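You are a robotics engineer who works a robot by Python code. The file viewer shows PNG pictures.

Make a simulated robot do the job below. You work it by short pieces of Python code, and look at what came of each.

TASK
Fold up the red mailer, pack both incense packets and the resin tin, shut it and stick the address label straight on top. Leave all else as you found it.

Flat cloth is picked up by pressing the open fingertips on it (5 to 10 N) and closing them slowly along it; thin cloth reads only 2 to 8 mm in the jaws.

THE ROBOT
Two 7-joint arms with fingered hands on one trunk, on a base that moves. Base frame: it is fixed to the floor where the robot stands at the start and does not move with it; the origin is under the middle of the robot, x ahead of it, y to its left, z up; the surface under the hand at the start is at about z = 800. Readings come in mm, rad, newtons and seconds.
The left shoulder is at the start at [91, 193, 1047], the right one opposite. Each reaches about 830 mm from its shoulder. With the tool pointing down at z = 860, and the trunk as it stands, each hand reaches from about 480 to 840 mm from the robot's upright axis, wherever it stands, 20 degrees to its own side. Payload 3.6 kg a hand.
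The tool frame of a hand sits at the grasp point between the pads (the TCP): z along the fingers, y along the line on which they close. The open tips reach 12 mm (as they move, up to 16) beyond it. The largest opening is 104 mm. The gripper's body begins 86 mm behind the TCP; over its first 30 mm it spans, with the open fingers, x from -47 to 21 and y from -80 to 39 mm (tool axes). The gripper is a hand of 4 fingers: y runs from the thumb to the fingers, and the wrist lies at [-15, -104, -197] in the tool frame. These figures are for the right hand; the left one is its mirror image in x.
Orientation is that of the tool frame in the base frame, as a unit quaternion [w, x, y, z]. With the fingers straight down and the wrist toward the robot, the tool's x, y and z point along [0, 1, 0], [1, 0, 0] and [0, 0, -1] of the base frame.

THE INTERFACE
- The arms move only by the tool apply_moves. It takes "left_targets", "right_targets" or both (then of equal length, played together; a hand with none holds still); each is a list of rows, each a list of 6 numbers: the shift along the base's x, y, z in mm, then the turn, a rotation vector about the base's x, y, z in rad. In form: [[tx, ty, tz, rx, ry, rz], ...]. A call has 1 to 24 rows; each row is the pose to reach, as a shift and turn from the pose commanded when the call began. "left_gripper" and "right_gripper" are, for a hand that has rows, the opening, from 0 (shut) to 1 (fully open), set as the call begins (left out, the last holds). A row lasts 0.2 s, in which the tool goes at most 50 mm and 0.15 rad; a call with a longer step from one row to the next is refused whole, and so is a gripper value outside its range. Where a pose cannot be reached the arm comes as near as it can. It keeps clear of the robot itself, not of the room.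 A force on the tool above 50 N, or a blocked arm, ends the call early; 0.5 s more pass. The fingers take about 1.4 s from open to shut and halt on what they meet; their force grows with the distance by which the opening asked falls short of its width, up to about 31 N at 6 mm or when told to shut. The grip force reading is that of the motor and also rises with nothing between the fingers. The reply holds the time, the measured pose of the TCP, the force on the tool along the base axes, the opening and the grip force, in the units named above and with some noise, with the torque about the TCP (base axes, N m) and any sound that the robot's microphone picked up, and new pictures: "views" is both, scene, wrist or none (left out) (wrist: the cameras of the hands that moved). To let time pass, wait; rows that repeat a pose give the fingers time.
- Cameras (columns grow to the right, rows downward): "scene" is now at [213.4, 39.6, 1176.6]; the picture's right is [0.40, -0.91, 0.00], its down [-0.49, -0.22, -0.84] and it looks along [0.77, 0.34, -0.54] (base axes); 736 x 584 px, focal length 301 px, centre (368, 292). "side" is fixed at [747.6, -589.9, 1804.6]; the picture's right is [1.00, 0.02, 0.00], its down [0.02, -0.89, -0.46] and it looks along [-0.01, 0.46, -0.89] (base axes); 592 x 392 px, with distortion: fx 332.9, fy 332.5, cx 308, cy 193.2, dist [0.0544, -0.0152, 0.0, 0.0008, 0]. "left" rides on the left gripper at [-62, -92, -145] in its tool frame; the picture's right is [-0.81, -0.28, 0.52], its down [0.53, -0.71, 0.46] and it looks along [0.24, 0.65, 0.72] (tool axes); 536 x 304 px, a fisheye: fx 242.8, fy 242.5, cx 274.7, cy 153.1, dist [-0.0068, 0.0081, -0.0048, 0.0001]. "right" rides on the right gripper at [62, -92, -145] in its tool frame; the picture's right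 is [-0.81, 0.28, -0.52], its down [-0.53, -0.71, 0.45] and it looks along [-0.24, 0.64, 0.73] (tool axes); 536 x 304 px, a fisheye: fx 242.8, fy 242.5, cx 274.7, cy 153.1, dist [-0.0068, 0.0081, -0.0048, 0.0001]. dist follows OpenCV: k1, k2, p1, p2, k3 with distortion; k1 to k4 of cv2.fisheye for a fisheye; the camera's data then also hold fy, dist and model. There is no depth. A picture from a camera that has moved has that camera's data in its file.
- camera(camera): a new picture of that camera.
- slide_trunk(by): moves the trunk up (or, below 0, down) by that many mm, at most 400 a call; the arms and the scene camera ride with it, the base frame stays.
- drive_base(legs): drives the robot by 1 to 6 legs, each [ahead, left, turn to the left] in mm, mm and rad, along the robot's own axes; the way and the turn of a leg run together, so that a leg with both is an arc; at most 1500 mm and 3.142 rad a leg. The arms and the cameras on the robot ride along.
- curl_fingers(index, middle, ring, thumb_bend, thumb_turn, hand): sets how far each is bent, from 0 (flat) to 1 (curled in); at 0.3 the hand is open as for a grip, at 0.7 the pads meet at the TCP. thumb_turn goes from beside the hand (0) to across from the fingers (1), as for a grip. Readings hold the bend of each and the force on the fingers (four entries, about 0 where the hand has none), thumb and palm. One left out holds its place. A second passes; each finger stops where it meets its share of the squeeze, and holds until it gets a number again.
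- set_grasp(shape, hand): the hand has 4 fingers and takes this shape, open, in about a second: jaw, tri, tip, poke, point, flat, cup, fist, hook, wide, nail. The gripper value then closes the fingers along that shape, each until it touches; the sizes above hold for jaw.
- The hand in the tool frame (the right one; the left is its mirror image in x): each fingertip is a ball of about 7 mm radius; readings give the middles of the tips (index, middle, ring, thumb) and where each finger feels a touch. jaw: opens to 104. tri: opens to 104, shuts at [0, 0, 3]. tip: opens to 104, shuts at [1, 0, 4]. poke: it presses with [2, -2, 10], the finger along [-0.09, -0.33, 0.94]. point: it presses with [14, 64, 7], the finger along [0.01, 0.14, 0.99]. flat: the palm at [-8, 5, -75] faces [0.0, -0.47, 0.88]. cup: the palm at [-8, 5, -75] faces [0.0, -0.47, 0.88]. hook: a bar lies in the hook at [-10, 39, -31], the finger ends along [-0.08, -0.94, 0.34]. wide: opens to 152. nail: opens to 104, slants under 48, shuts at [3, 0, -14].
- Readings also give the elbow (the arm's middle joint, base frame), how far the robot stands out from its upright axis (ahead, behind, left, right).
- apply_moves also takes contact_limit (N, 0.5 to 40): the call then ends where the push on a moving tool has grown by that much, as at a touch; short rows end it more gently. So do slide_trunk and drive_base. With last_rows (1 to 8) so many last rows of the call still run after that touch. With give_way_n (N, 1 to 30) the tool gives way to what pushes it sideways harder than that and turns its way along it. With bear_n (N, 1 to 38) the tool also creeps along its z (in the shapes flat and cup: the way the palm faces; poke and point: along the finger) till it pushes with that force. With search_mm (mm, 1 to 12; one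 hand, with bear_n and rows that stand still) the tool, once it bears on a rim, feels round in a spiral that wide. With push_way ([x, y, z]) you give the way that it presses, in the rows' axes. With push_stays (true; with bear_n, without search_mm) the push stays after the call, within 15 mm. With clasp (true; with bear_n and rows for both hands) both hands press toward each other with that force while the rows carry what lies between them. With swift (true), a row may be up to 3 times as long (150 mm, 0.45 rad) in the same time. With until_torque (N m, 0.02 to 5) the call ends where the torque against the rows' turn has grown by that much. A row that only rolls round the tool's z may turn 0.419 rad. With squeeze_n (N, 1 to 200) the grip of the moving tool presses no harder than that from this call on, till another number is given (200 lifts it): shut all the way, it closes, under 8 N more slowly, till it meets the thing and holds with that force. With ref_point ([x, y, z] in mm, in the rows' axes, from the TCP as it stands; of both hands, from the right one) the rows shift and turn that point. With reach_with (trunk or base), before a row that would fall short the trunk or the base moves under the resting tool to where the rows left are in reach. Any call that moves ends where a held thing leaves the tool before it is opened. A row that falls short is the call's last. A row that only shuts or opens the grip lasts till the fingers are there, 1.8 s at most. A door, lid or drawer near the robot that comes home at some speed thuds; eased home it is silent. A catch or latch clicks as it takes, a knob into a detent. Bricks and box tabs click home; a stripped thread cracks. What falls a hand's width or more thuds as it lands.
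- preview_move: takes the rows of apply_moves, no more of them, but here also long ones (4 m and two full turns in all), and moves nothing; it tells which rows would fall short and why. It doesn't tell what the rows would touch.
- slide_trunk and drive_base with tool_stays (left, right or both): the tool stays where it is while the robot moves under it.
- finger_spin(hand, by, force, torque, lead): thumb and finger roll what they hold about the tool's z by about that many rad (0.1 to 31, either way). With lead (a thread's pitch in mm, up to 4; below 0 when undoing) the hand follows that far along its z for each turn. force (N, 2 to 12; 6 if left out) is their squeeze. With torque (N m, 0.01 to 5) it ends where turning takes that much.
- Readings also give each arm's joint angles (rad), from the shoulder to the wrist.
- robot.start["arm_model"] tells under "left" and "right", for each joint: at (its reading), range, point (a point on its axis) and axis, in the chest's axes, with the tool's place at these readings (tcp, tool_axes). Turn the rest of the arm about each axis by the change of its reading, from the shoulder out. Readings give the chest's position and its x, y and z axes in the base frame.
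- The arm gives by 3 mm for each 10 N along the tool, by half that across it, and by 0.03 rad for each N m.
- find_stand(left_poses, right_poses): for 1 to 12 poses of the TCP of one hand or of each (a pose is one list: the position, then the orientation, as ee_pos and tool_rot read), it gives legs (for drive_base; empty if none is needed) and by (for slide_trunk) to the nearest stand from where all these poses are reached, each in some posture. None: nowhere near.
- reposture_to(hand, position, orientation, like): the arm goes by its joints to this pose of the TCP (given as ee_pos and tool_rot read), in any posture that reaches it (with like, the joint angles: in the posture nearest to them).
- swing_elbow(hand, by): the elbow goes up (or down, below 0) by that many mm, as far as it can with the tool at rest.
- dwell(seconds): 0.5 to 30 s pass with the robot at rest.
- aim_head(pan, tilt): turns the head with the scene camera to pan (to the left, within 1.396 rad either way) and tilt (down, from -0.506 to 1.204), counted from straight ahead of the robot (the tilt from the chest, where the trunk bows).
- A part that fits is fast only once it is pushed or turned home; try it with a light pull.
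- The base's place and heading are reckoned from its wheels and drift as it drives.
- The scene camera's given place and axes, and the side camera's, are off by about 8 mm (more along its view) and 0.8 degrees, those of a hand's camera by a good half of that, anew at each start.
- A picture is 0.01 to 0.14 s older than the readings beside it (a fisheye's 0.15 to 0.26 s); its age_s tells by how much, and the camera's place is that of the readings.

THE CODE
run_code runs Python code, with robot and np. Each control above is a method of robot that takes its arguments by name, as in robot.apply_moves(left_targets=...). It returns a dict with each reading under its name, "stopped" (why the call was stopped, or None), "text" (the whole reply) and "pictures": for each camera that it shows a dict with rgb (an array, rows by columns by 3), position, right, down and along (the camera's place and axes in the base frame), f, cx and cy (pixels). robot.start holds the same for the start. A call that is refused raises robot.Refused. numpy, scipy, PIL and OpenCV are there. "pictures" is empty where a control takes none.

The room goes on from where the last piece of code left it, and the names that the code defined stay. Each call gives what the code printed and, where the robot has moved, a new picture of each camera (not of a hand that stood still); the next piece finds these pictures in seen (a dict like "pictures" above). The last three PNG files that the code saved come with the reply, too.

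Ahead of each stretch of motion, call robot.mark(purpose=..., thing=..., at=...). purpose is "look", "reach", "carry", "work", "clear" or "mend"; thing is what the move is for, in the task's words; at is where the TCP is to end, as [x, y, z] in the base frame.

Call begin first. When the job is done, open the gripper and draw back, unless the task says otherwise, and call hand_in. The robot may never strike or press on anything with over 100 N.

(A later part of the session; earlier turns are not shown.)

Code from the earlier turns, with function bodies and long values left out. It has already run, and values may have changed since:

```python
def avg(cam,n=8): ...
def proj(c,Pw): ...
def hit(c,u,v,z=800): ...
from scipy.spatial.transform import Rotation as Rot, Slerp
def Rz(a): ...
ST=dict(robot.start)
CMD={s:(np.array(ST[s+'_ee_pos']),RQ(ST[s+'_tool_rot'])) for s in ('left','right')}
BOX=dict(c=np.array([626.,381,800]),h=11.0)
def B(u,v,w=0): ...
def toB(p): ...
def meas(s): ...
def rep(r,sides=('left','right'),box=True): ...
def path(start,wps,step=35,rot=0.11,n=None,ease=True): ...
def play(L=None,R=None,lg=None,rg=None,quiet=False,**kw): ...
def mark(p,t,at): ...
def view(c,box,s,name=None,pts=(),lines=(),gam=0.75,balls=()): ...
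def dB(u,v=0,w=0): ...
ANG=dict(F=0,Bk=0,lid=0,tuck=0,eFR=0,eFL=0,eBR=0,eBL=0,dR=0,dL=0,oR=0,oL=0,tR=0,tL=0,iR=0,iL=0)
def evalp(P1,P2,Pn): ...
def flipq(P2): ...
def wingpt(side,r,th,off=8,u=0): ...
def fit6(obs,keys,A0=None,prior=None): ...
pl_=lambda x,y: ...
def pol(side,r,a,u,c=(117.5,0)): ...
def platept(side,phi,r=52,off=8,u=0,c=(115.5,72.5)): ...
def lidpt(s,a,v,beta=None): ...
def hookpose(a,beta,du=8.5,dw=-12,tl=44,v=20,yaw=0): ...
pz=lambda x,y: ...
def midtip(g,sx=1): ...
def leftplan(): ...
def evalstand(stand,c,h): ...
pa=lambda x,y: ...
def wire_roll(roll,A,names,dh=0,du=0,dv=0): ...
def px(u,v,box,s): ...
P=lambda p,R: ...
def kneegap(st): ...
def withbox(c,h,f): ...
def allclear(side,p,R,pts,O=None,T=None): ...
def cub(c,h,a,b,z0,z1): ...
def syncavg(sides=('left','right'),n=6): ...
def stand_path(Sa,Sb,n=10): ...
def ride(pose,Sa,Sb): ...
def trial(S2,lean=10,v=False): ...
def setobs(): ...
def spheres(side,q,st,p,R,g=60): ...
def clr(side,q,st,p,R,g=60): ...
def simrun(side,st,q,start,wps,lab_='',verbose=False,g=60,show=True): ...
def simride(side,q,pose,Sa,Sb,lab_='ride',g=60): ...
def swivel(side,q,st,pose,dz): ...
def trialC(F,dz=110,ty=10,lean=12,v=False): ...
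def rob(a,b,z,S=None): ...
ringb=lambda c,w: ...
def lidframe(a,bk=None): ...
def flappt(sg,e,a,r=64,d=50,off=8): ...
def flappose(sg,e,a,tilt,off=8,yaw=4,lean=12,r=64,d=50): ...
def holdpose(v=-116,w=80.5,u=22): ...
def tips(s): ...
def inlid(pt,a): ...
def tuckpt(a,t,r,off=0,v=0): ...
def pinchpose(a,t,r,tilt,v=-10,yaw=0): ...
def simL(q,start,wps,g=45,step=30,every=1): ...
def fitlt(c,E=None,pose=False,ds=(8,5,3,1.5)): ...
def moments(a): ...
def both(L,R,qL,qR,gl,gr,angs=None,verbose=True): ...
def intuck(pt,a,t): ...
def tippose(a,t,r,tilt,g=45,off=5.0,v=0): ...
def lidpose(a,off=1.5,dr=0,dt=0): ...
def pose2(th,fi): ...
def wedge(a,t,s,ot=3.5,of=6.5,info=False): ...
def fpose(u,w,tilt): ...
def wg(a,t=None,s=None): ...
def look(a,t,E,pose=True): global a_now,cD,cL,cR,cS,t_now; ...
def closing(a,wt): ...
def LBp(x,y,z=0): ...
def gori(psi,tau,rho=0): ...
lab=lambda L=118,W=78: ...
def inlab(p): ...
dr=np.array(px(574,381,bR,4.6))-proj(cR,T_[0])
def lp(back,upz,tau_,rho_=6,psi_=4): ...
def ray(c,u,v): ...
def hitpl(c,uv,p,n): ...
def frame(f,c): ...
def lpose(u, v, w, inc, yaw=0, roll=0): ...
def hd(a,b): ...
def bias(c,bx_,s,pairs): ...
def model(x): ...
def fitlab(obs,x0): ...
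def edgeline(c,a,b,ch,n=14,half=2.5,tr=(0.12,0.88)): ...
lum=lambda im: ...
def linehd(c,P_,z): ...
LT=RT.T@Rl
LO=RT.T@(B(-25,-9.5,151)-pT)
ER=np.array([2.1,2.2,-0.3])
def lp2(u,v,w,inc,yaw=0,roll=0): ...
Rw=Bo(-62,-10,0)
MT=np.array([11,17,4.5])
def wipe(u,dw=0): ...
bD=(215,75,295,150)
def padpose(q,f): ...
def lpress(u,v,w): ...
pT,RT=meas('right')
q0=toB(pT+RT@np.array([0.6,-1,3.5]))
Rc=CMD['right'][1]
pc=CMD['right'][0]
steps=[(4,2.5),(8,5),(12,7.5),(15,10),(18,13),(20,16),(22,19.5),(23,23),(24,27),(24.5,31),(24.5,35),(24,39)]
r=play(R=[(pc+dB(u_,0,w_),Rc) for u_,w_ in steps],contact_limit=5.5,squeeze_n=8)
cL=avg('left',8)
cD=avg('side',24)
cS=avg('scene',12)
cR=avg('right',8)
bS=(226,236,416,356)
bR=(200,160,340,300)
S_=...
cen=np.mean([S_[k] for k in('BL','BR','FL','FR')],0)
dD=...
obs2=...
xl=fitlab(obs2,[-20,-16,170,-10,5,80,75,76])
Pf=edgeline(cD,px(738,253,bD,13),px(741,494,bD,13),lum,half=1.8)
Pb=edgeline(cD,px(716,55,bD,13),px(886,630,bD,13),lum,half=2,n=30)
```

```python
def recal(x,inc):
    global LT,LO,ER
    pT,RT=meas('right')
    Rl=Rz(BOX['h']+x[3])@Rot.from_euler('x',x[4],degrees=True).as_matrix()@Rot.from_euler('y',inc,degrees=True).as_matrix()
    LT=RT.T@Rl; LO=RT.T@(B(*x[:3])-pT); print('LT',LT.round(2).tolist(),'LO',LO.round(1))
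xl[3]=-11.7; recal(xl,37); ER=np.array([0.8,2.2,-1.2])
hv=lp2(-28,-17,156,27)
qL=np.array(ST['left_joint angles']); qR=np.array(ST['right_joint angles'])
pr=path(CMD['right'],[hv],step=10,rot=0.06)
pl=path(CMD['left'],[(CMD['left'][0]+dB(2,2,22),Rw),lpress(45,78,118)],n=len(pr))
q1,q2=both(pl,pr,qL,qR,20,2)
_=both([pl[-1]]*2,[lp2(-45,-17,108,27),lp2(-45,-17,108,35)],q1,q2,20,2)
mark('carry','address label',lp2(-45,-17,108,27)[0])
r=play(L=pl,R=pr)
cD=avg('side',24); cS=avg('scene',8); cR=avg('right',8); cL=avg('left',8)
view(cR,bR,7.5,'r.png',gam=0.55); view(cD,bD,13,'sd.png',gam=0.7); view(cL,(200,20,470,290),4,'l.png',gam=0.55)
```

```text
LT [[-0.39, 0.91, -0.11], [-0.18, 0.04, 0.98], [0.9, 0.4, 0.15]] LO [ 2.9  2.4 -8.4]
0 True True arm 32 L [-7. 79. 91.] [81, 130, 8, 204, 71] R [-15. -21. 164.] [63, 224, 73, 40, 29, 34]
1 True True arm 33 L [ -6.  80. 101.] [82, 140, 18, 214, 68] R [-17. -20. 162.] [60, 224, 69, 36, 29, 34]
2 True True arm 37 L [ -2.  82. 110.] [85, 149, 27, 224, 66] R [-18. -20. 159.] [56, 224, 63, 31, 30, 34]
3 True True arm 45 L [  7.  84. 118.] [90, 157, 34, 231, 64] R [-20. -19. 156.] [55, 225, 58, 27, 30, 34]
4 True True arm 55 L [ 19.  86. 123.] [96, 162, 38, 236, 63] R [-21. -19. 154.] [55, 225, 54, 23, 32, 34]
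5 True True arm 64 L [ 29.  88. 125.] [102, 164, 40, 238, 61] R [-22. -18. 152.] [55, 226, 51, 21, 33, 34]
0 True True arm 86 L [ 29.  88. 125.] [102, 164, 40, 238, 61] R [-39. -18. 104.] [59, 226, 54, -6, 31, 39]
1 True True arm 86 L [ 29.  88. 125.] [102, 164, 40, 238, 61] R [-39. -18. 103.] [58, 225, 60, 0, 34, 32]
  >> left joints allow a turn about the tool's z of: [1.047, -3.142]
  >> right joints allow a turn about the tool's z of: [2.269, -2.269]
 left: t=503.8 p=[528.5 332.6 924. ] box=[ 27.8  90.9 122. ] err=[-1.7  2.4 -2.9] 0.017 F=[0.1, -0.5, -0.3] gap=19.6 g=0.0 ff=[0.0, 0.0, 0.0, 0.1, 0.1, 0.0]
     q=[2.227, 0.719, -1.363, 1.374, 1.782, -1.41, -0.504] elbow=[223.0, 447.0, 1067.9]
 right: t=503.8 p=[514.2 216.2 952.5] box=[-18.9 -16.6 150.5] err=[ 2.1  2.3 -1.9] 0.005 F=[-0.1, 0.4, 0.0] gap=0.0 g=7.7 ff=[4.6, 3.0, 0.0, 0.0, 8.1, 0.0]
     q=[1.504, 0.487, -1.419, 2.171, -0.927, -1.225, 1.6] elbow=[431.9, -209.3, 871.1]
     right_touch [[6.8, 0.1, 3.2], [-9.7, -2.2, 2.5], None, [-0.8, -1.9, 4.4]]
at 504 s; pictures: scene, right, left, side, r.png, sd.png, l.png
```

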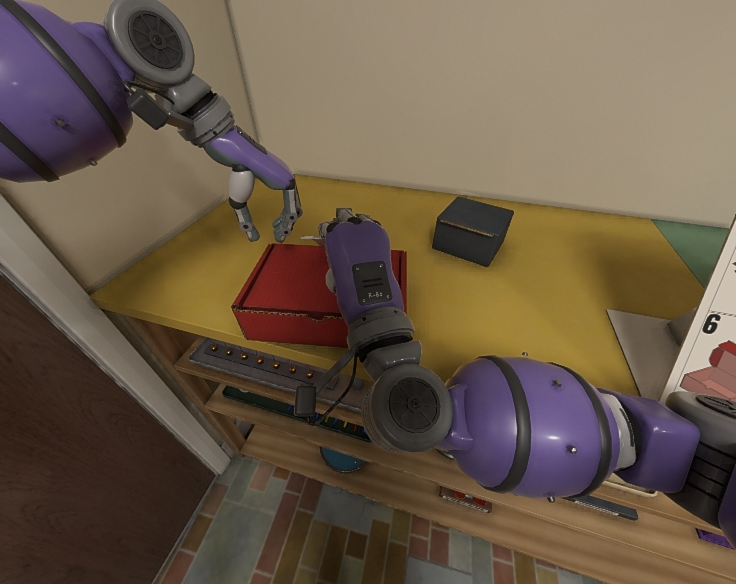

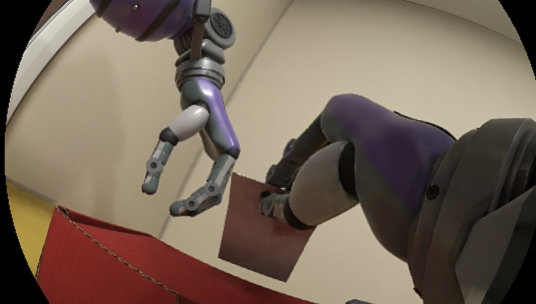

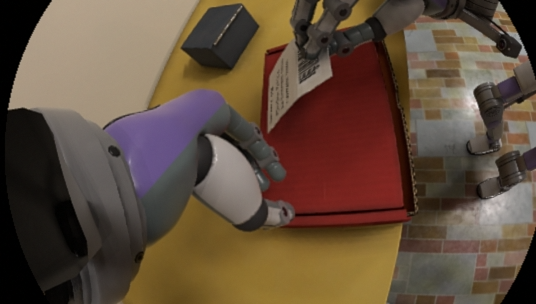

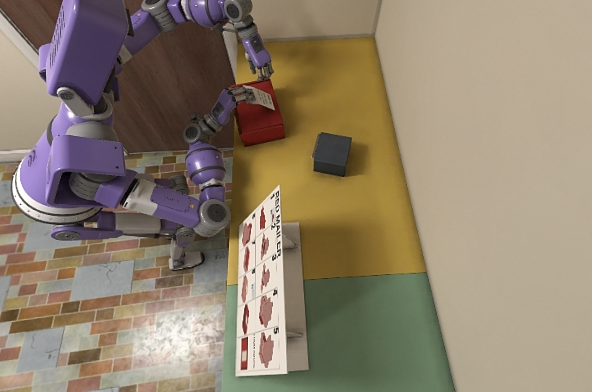

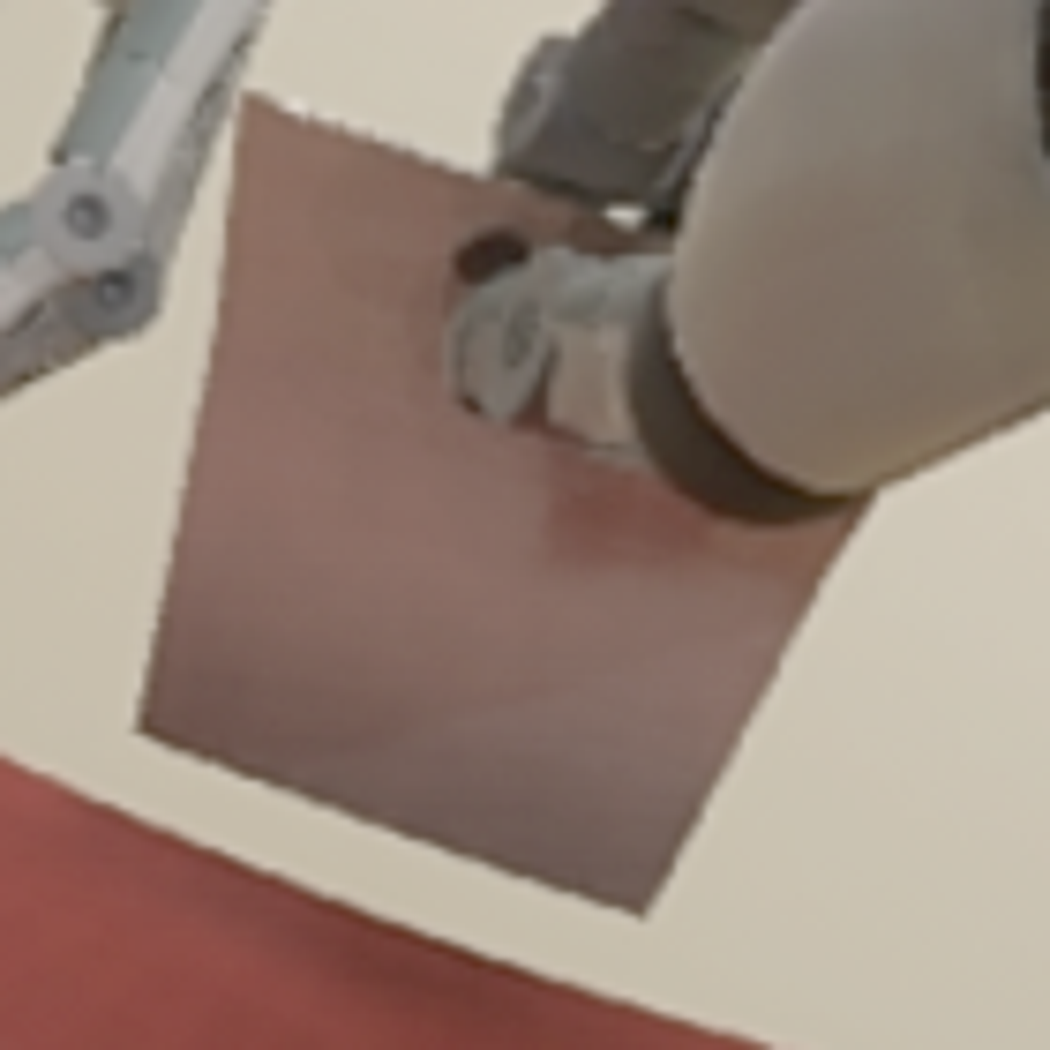

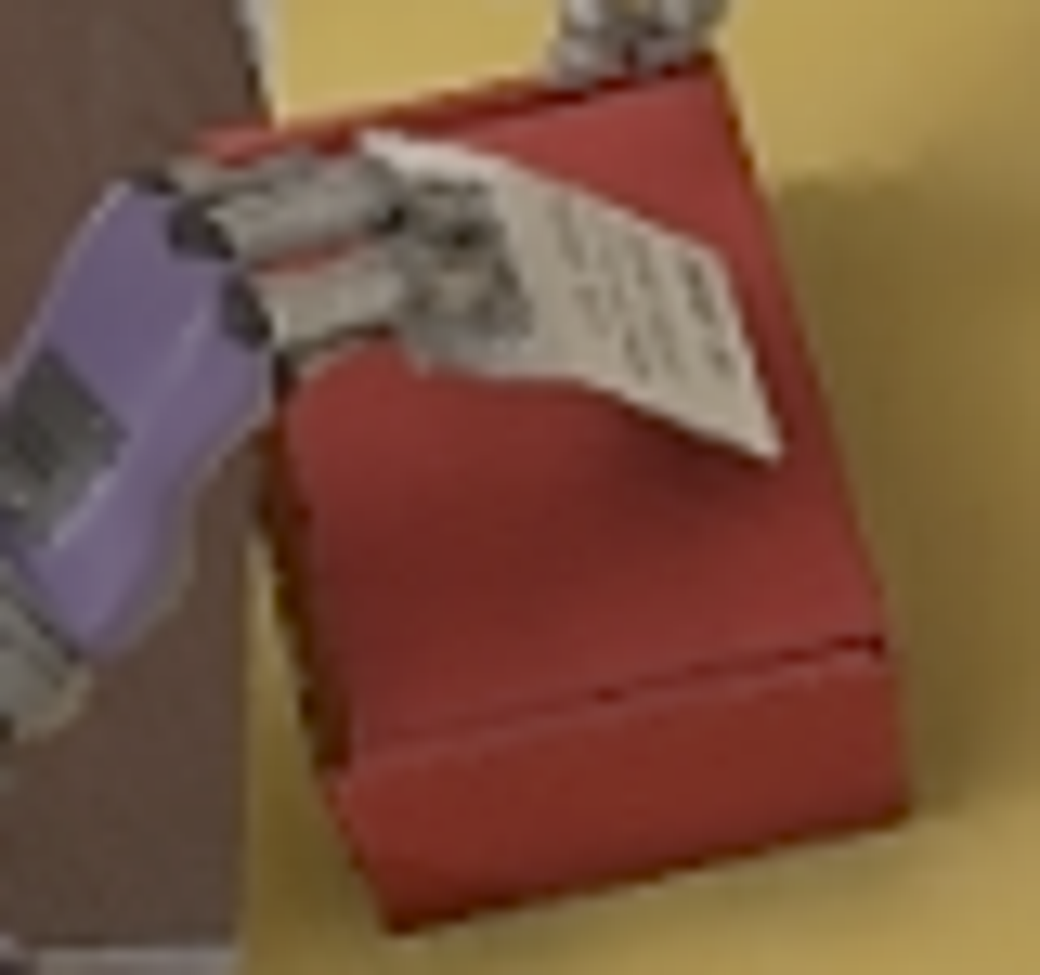

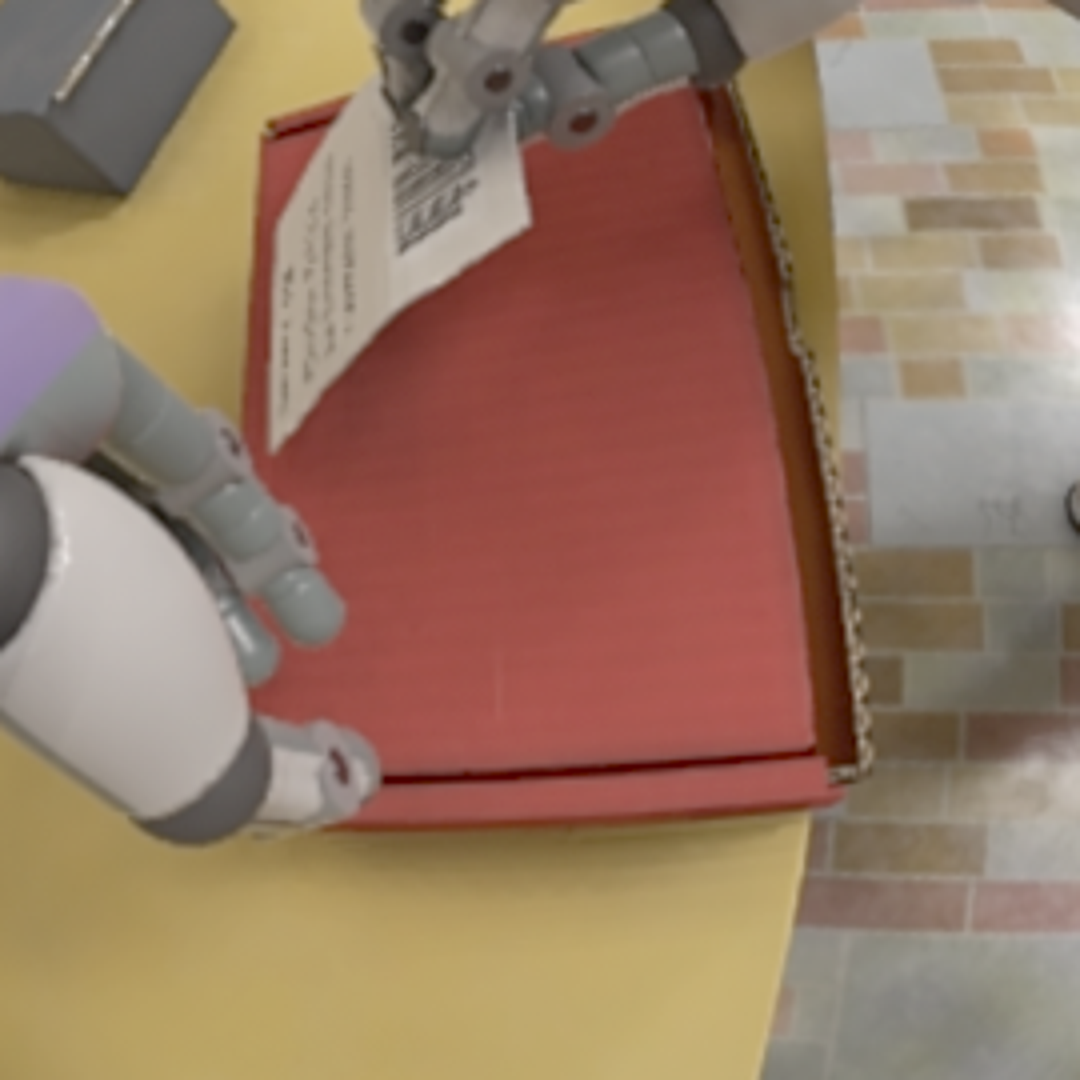

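```python
obs2={'NL':[(cR,np.array(px(245,90,bR,7.5))-dr),(cD,np.array(px(357,132,bD,13))-dD)],
     'FL':[(cR,np.array(px(137,732,bR,7.5))-dr),(cD,np.array(px(718,250,bD,13))-dD)],
     'FR':[(cR,np.array(px(645,919,bR,7.5))-dr),(cD,np.array(px(781,463,bD,13))-dD)],
     'NR':[(cD,np.array(px(412,364,bD,13))-dD)]}
xl=fitlab(obs2,[-28,-16,156,0,0,85,70,76]); print({k:toB(v).round(0) for k,v in model(xl).items()})
Pf=edgeline(cD,px(718,250,bD,13),px(781,463,bD,13),lum,half=1.8)
print('side: label far',linehd(cD,Pf-dD,802+xl[2]-xl[6]))
bL=(200,20,470,290)
Pf=edgeline(cL,px(272,452,bL,4),px(275,235,bL,4),lum,half=2,n=20)
Pb=edgeline(cL,px(243,420,bL,4),px(262,145,bL,4),lum,half=2.5,n=20)
print('left: label far',linehd(cL,Pf,802+xl[2]-xl[6]),'lid back',linehd(cL,Pb,874))
```

```text
near mid [-29.3 -18.8 155.7] yaw,roll [0.4 0.1] reach,drop,W [90.2 67.6 75.4] res [ 0.1  0.1 -0.2  0.4 -0.3 -0.4  0.3  0.3  0.3  0.4  0.2 -0.4 -0.2 -0.9 -0.3]
{'NL': array([-30.,  19., 156.]), 'NR': array([-29., -57., 156.]), 'FL': array([61., 20., 88.]), 'FR': array([ 61., -56.,  88.])}
side: label far (np.float64(1.72), array([ 59.7, -18.2]))
left: label far (np.float64(1.81), array([ 56.8, -14.2])) lid back (np.float64(0.42), array([ 75.1, -49.9]))
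at 504 s; pictures: none, as the robot has not moved
```

```python
way=[(-28,150,27),(-28,145,27),(-28,141,27),(-28.5,137,27),(-31,132,28),(-34,127,29.5),(-37,122,31),(-39.5,117,32.5),(-41.5,112,34),(-43,108,35)]
rows=[lp2(u_,-15.5,w_,i_,-1) for u_,w_,i_ in way]
r=play(R=rows,contact_limit=5)
cD=avg('side',20); cL=avg('left',8); cR=avg('right',4)
view(cD,bD,13,'sd.png',gam=0.7); view(cL,bL,4,'l.png',gam=0.55); view(cR,(150,130,400,304),4.6,'r.png',gam=0.55)
```

```text
>> right joints allow a turn about the tool's z of: [1.92, -2.269]
 right: t=506.5 p=[497.6 212.6 902.3] box=[-35.9 -15.4 100.3] err=[ 0.9  1.8 -3.1] 0.004 F=[-0.8, 0.0, -0.6] gap=0.0 g=8.1 ff=[4.3, 3.0, 0.1, 0.0, 7.6, 0.0]
     q=[1.419, 0.468, -1.443, 2.182, -0.89, -1.286, 1.592] elbow=[418.1, -208.6, 854.8]
     right_touch [[7.1, -1.8, 2.9], [-9.4, -2.1, 3.0], None, [-0.5, -2.4, 3.8]]
at 507 s; pictures: scene, right, side, sd.png, l.png, r.png
```

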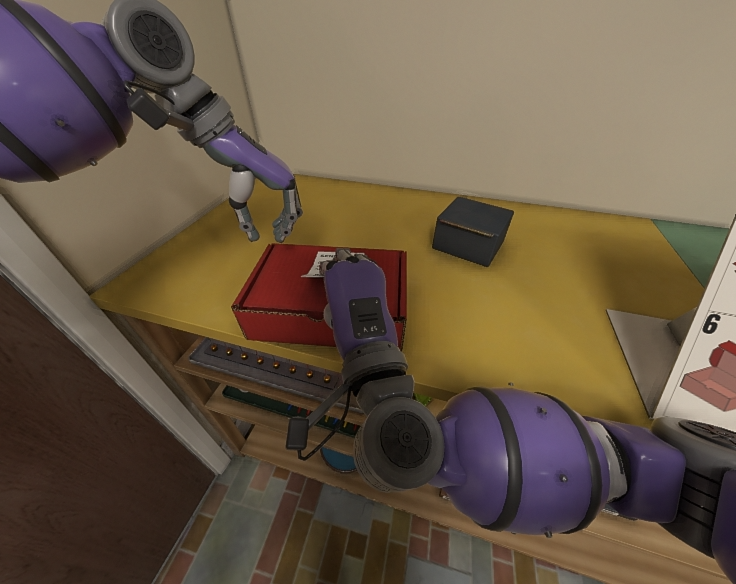

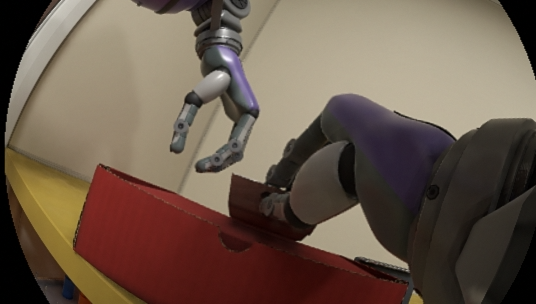

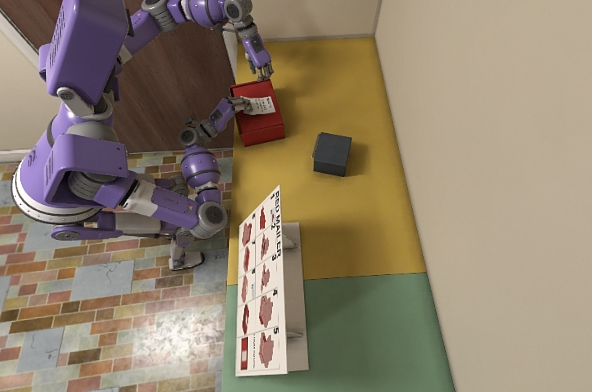

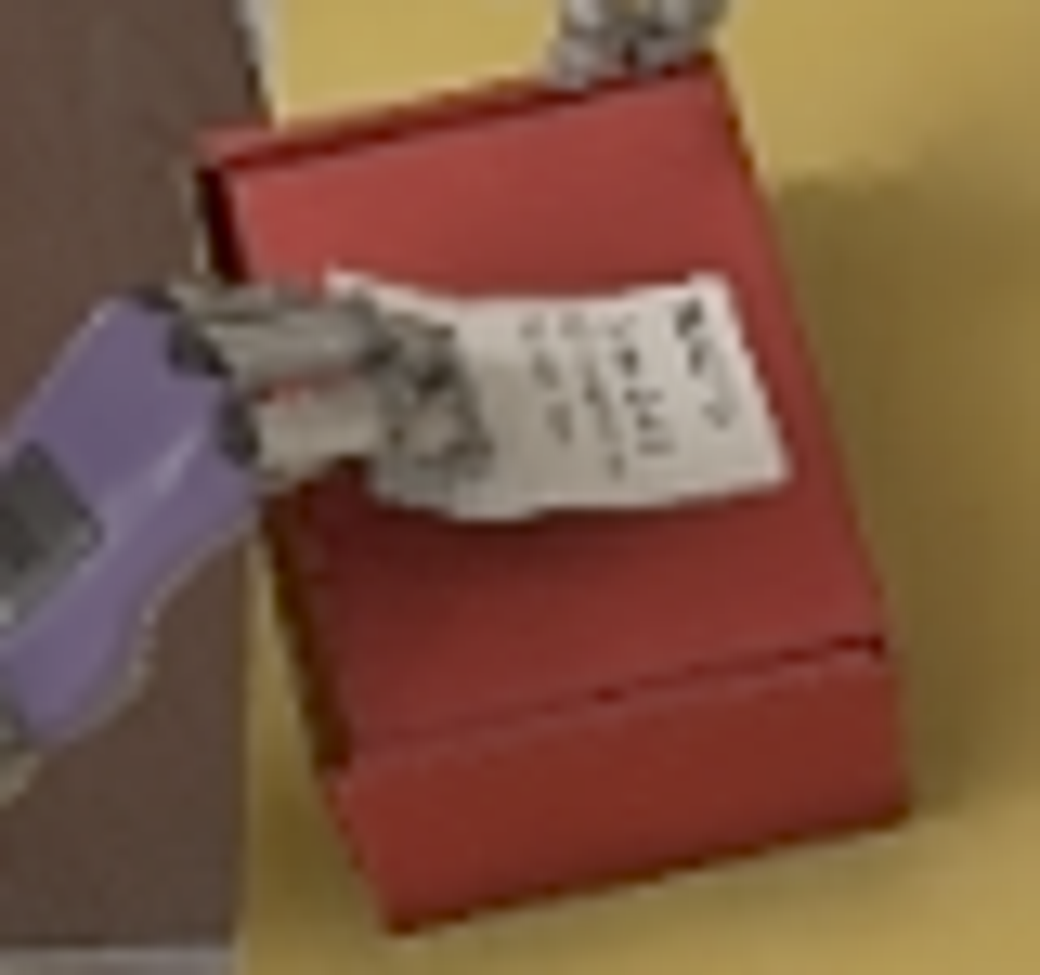

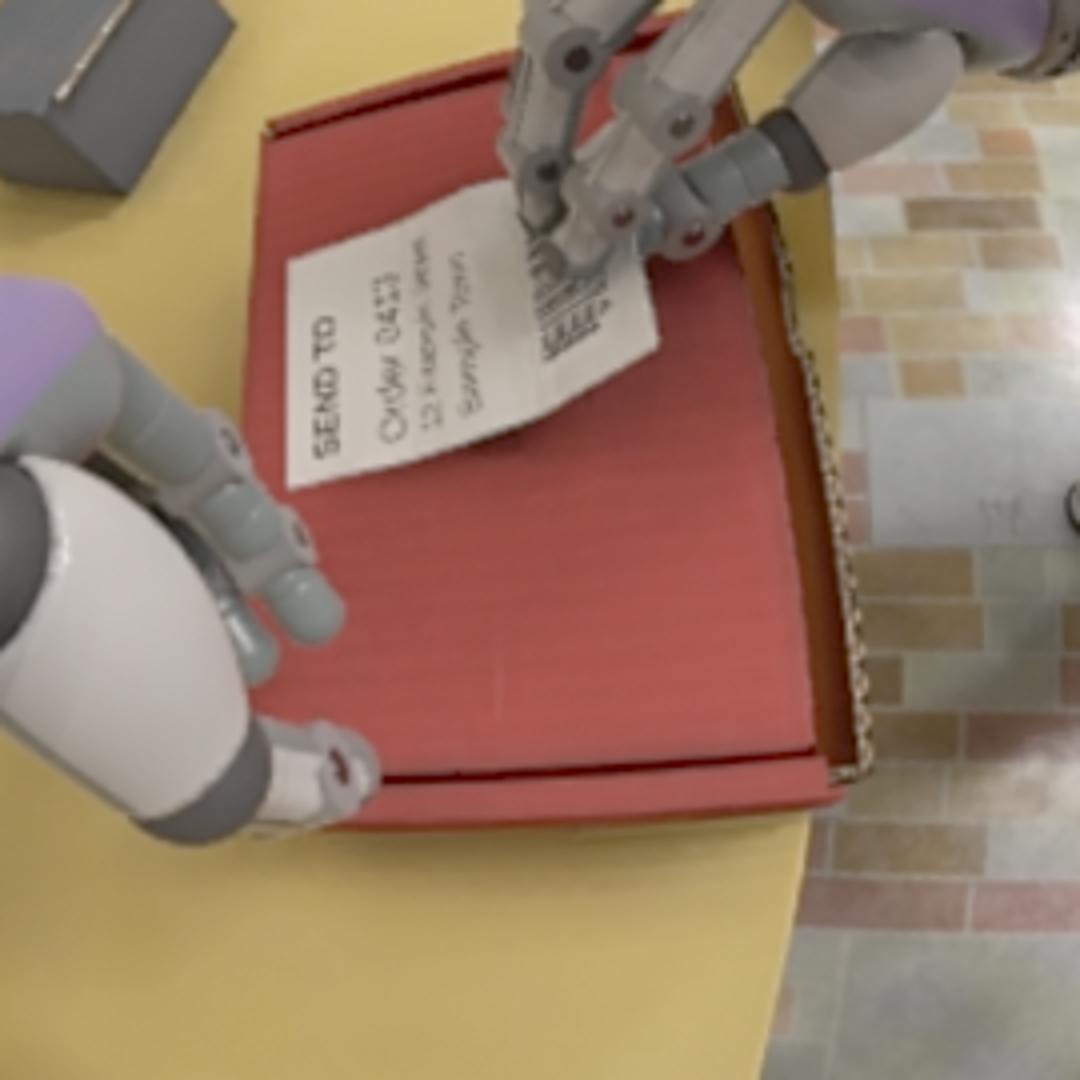

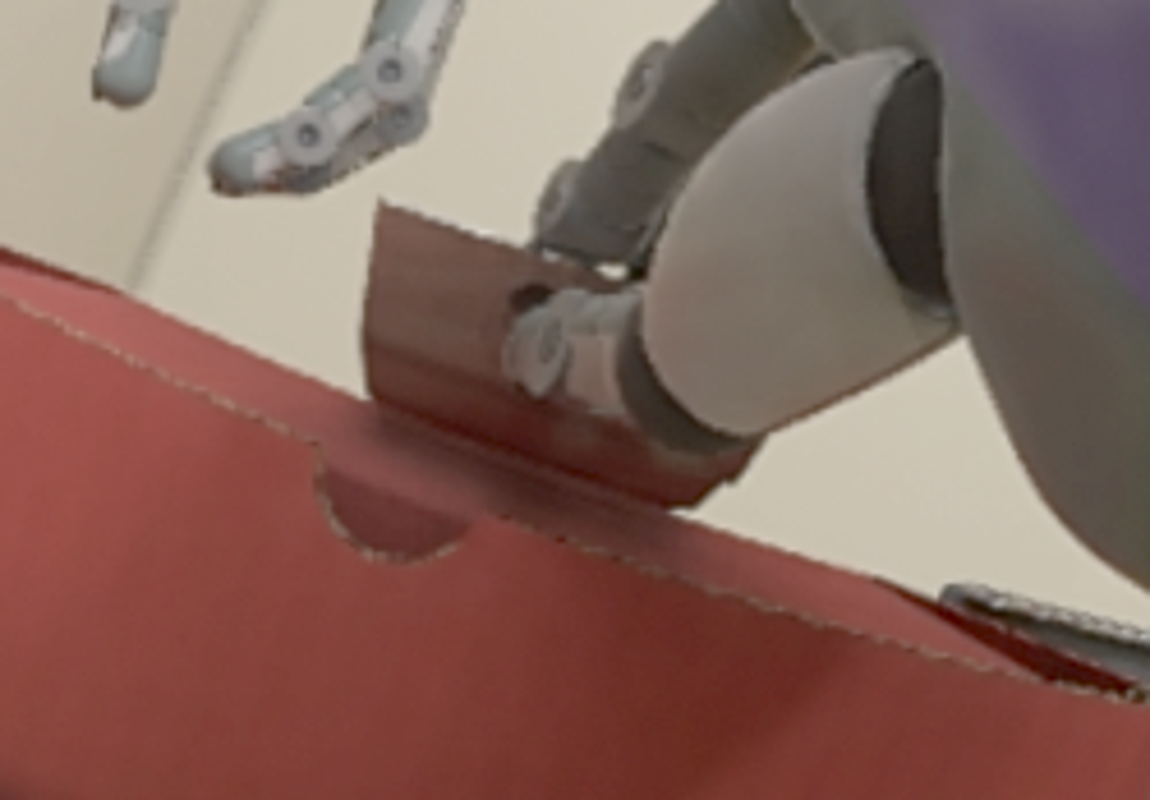

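```python
cS=avg('scene'); cD=avg('side'); cL=avg('left'); cR=avg('right')
print(cS['position'],cS['along'])
bD=(205,65,305,165); view(cD,bD,9,'d.png')
bL=(150,0,500,304); view(cL,bL,3,'l.png')
print(proj(cS,B(0,0,70)))
p=proj(cS,B(0,-15,70)); bS=(int(p[0]-110),int(p[1]-80),int(p[0]+110),int(p[1]+80)); print(bS); view(cS,bS,5,'s.png')
```

```text
[ 226.9   51.4 1165. ] [ 0.68  0.27 -0.68]
[327.52 276.72]
(227, 197, 447, 357)
at 507 s; pictures: d.png, l.png, s.png
```

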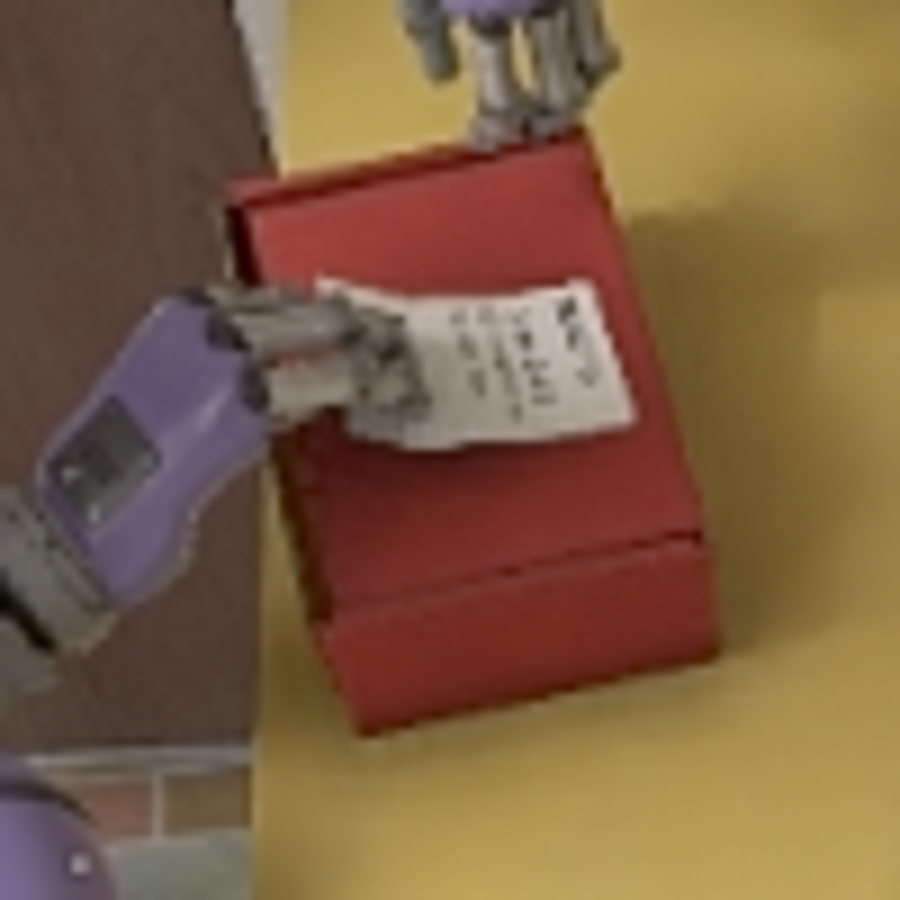

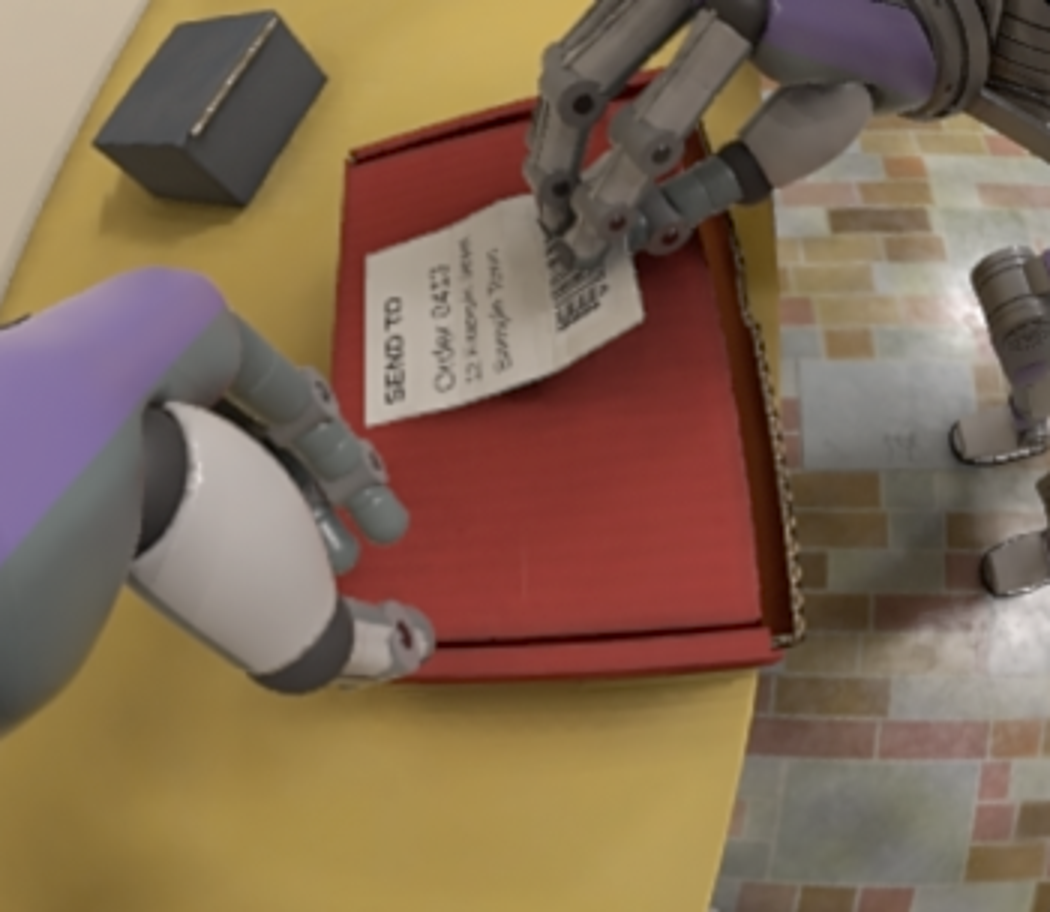

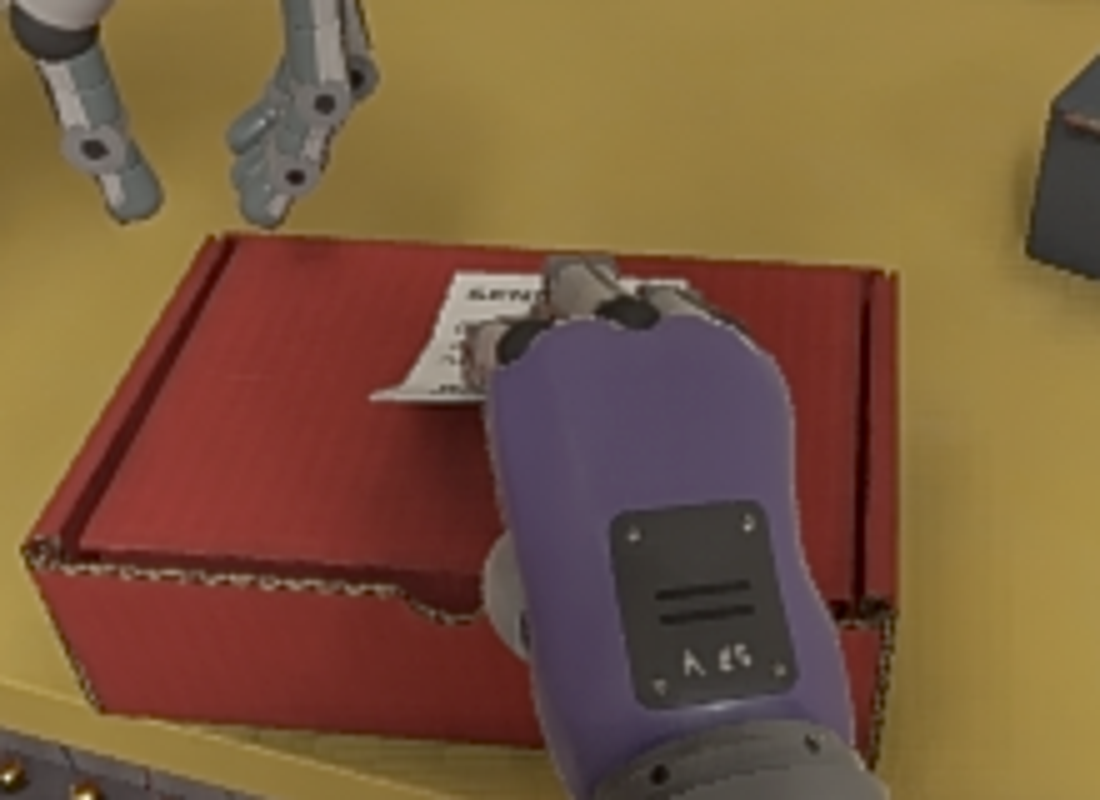

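```python
G=lambda im: im[...,1]
# scene
for nm_,a,b in (('lab far L',(456,273),(545,276)),('lid rear',(235,235),(875,271)),('lab left',(456,273),(430,335))):
    P_=edgeline(cS,px(*a,bS,5),px(*b,bS,5),G); print('S',nm_,linehd(cS,P_,873))
P1=edgeline(cS,px(456,273,bS,5),px(545,276,bS,5),G); P2=edgeline(cS,px(625,278,bS,5),px(688,281,bS,5),G,half=1.5)
print('S far both',linehd(cS,np.vstack([P1,P2]),873))
for nm_,a,b in (('lab far',(365,255),(365,425)),('lid rear',(346,170),(332,370)),('lab left',(368,427),(480,400)),('lid left',(440,640),(760,622))):
    P_=edgeline(cL,px(*a,bL,3),px(*b,bL,3),G); print('L',nm_,linehd(cL,P_,873))
cD2=dict(cD); cD2['cx']=cD['cx']+dD[0]; cD2['cy']=cD['cy']+dD[1]
for nm_,a,b in (('lab far',(590,280),(636,420)),('lid rear',(585,135),(705,535)),('lab left',(470,295),(585,280)),('lab right',(520,437),(636,420))):
    P_=edgeline(cD2,px(*a,bD,9),px(*b,bD,9),G,half=2); print('D',nm_,linehd(cD2,P_,873))
print(dD)
for p in ((456,273),(688,281)): print(toB(hit(cS,*px(*p,bS,5),873)))
print([toB(t).round(1) for t in tips('left')]); print([toB(t).round(1) for t in tips('right')]); print(MT)
```

```text
S lab far L (np.float64(3.34), array([63.2, 13.7]))
S lid rear (np.float64(-0.3), array([79. , -1.7]))
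S lab left (np.float64(-0.39), array([45.2, 28.6]))
S far both (np.float64(1.37), array([ 63.8, -12.4]))
L lab far (np.float64(2.57), array([ 61.2, -15. ]))
L lid rear (np.float64(0.22), array([ 75.7, -51.6]))
L lab left (np.float64(4.18), array([37.4, 19.3]))
L lid left (np.float64(-0.64), array([-18.5,  96.1]))
D lab far (np.float64(3.51), array([61.3, -9.8]))
D lid rear (np.float64(0.01), array([78.3, -4.4]))
D lab left (np.float64(-4.78), array([34.9, 28.8]))
D lab right (np.float64(-2.27), array([ 39.4, -47.9]))
[ 3.7  -2.46]
[62.73 28.61 71.  ]
[ 65.35 -48.82  71.  ]
[array([ 29.5,  74.2, 115.2]), array([ 44.8,  81.7, 114.4]), array([ 59.7,  87.7, 118.6]), array([ 19.1, 107.3, 121.9])]
[array([-33.5,  -7.6, 103.6]), array([-27. , -24. , 100.1]), array([-25.3, -40.7,  96.8]), array([-36.7, -14.4,  93. ])]
[11.  17.   4.5]
at 507 s; pictures: none, as the robot has not moved
```

```python
cL=avg('left',16); cD=avg('side',24); cS=avg('scene',16)
b1=(255,50,385,160); view(cL,b1,9,'l.png')
view(cR,(0,0,536,304),2,'r.png')
b2=(290,235,385,285); view(cS,b2,12,'s.png')
print(toB(cL['position']),toB(cS['position']),toB(cD['position']),toB(cR['position']))
```

```text
[-53.29 118.39 278.9 ] [-341.2   -93.04  363.  ] [ -24.08 -855.82 1002.6 ] [-216.46  -18.4    83.9 ]
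at 507 s; pictures: l.png, r.png, s.png
```

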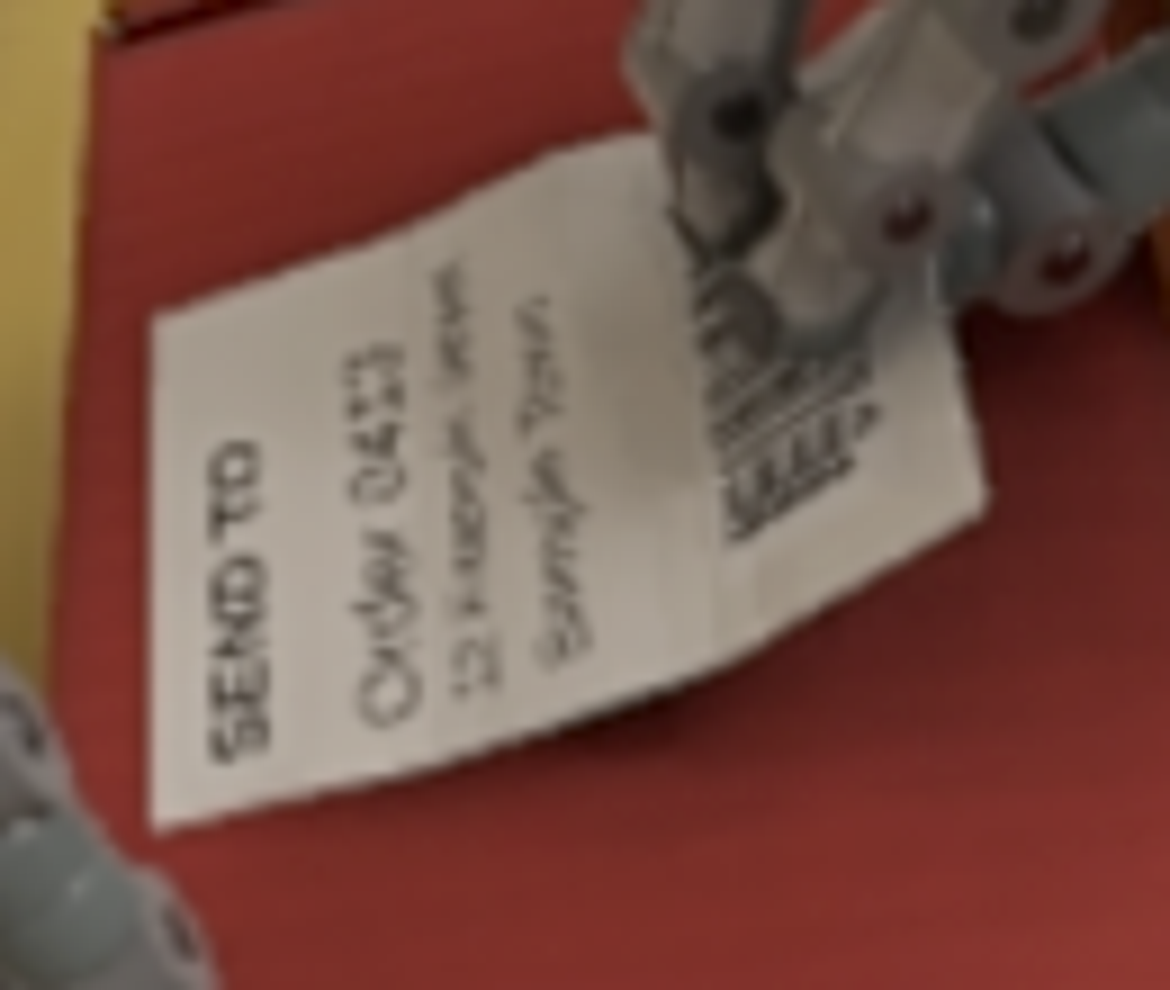

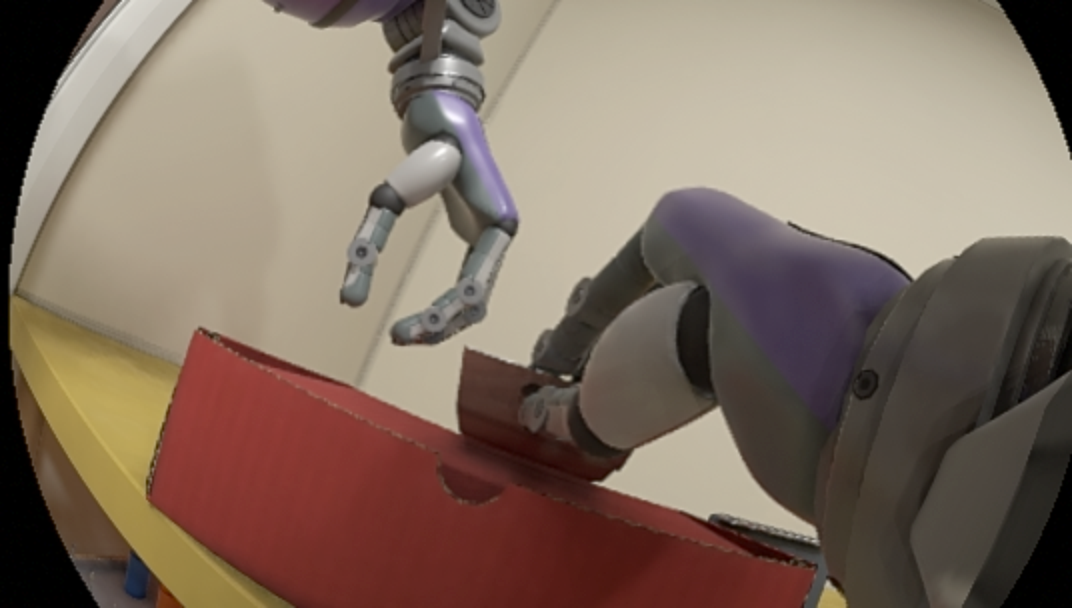

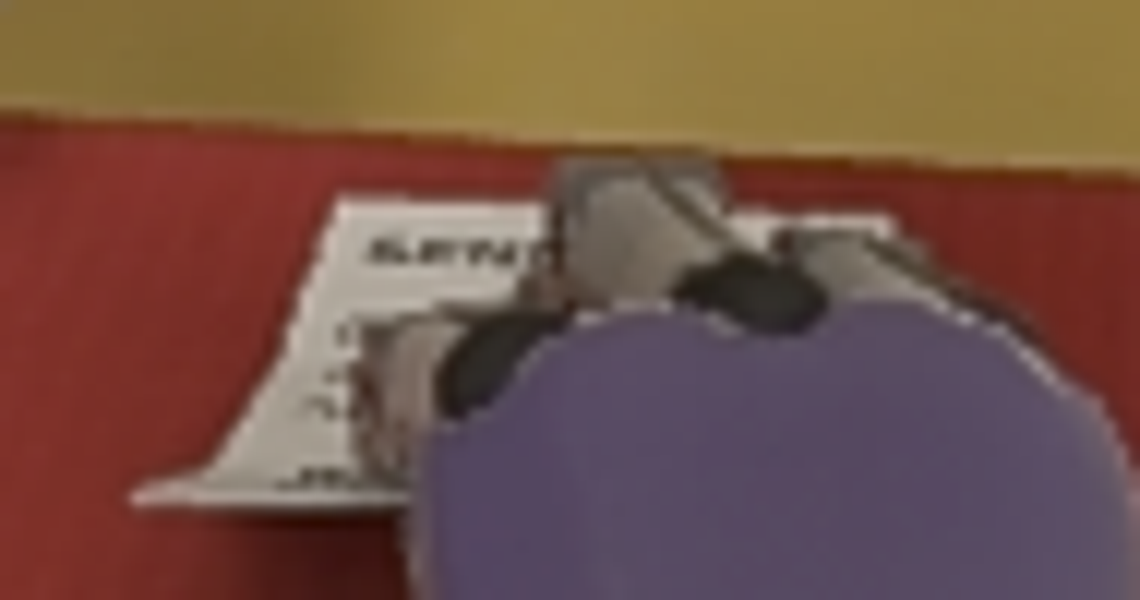

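```python
for nm_,a,b in (('lab far',(152,320),(152,830)),('lid rear',(92,40),(45,680)),('lab left',(155,832),(420,772)),('lab right',(155,320),(400,228))):
    P_=edgeline(cL,px(*a,b1,9),px(*b,b1,9),G,n=25); print('L',nm_,linehd(cL,P_,873))
P1=edgeline(cS,px(338,197,b2,12),px(545,203,b2,12),G,half=1.5); P2=edgeline(cS,px(740,210,b2,12),px(890,216,b2,12),G,half=1.0)
print('S far',linehd(cS,np.vstack([P1,P2]),873))
print('S rear',linehd(cS,np.vstack([edgeline(cS,px(0,112,b2,12),px(540,142,b2,12),G),edgeline(cS,px(740,156,b2,12),px(1140,178,b2,12),G)]),873))
cD2=dict(cD); cD2['cx']=cD['cx']+dD[0]; cD2['cy']=cD['cy']+dD[1]
for nm_,a,b in (('lab far',(590,280),(636,420)),('lid rear',(585,135),(705,535)),('lab left',(510,290),(585,280)),('lab right',(560,433),(636,420))):
    P_=edgeline(cD2,px(*a,bD,9),px(*b,bD,9),G,half=2,n=30); print('D',nm_,linehd(cD2,P_,873))
```

```text
L lab far (np.float64(2.59), array([ 61.2, -14.2]))
L lid rear (np.float64(0.16), array([ 75.7, -51.6]))
L lab left (np.float64(4.26), array([42.3, 19.7]))
L lab right (np.float64(5.74), array([ 44.6, -55.3]))
S far (np.float64(2.24), array([ 64.3, -11.7]))
S rear (np.float64(-0.1), array([79.2, -5.8]))
D lab far (np.float64(3.52), array([61.3, -9.8]))
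D lid rear (np.float64(-0.11), array([78.1, -4.5]))
D lab left (np.float64(-4.1), array([43.1, 28.3]))
D lab right (np.float64(-2.06), array([ 47.3, -48.2]))
at 507 s; pictures: none, as the robot has not moved
```

```python
qL=np.array(ST['left_joint angles']); qR=np.array(ST['right_joint angles'])
Ls=[lpress(54,20,100),lpress(54,-10,86),lpress(54,-10,76),lpress(24,-10,84),lpress(24,-10,74)]
Rs=[CMD['right']]*3+[lp2(-43,-15.5,104,35,-1)]*2
both(Ls,Rs,qL,qR,20,0)
print(ST['left_shape'],ST['right_shape'],ST['left_contact_force'],ST['right_contact_force'],ST['right_finger_gap'],ST['right_finger forces'])
```

```text
0 True True arm 61 L [ 38.  30. 107.] [124, 148, 23, 220, 67] R [-37. -17. 103.] [56, 225, 59, 0, 32, 32]
1 True True arm 52 L [38.  0. 93.] [136, 134, 10, 206, 71] R [-37. -17. 103.] [56, 225, 59, 0, 32, 32]
2 True True arm 52 L [38.  0. 83.] [135, 124, 1, 196, 73] R [-37. -17. 103.] [56, 225, 59, 0, 32, 32]
3 True True arm 23 L [ 8.  0. 91.] [119, 133, 8, 204, 73] R [-37. -17.  99.] [56, 224, 58, -3, 32, 33]
4 True True arm 23 L [ 8.  0. 81.] [118, 123, -1, 194, 75] R [-37. -17.  99.] [56, 224, 58, -3, 32, 33]
wide wide [0.9, 0.2, -0.3] [-0.8, 0.0, -0.6] 0.0 [4.3, 3.0, 0.1, 0.0, 7.6, 0.0]
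at 507 s; pictures: none, as the robot has not moved
```

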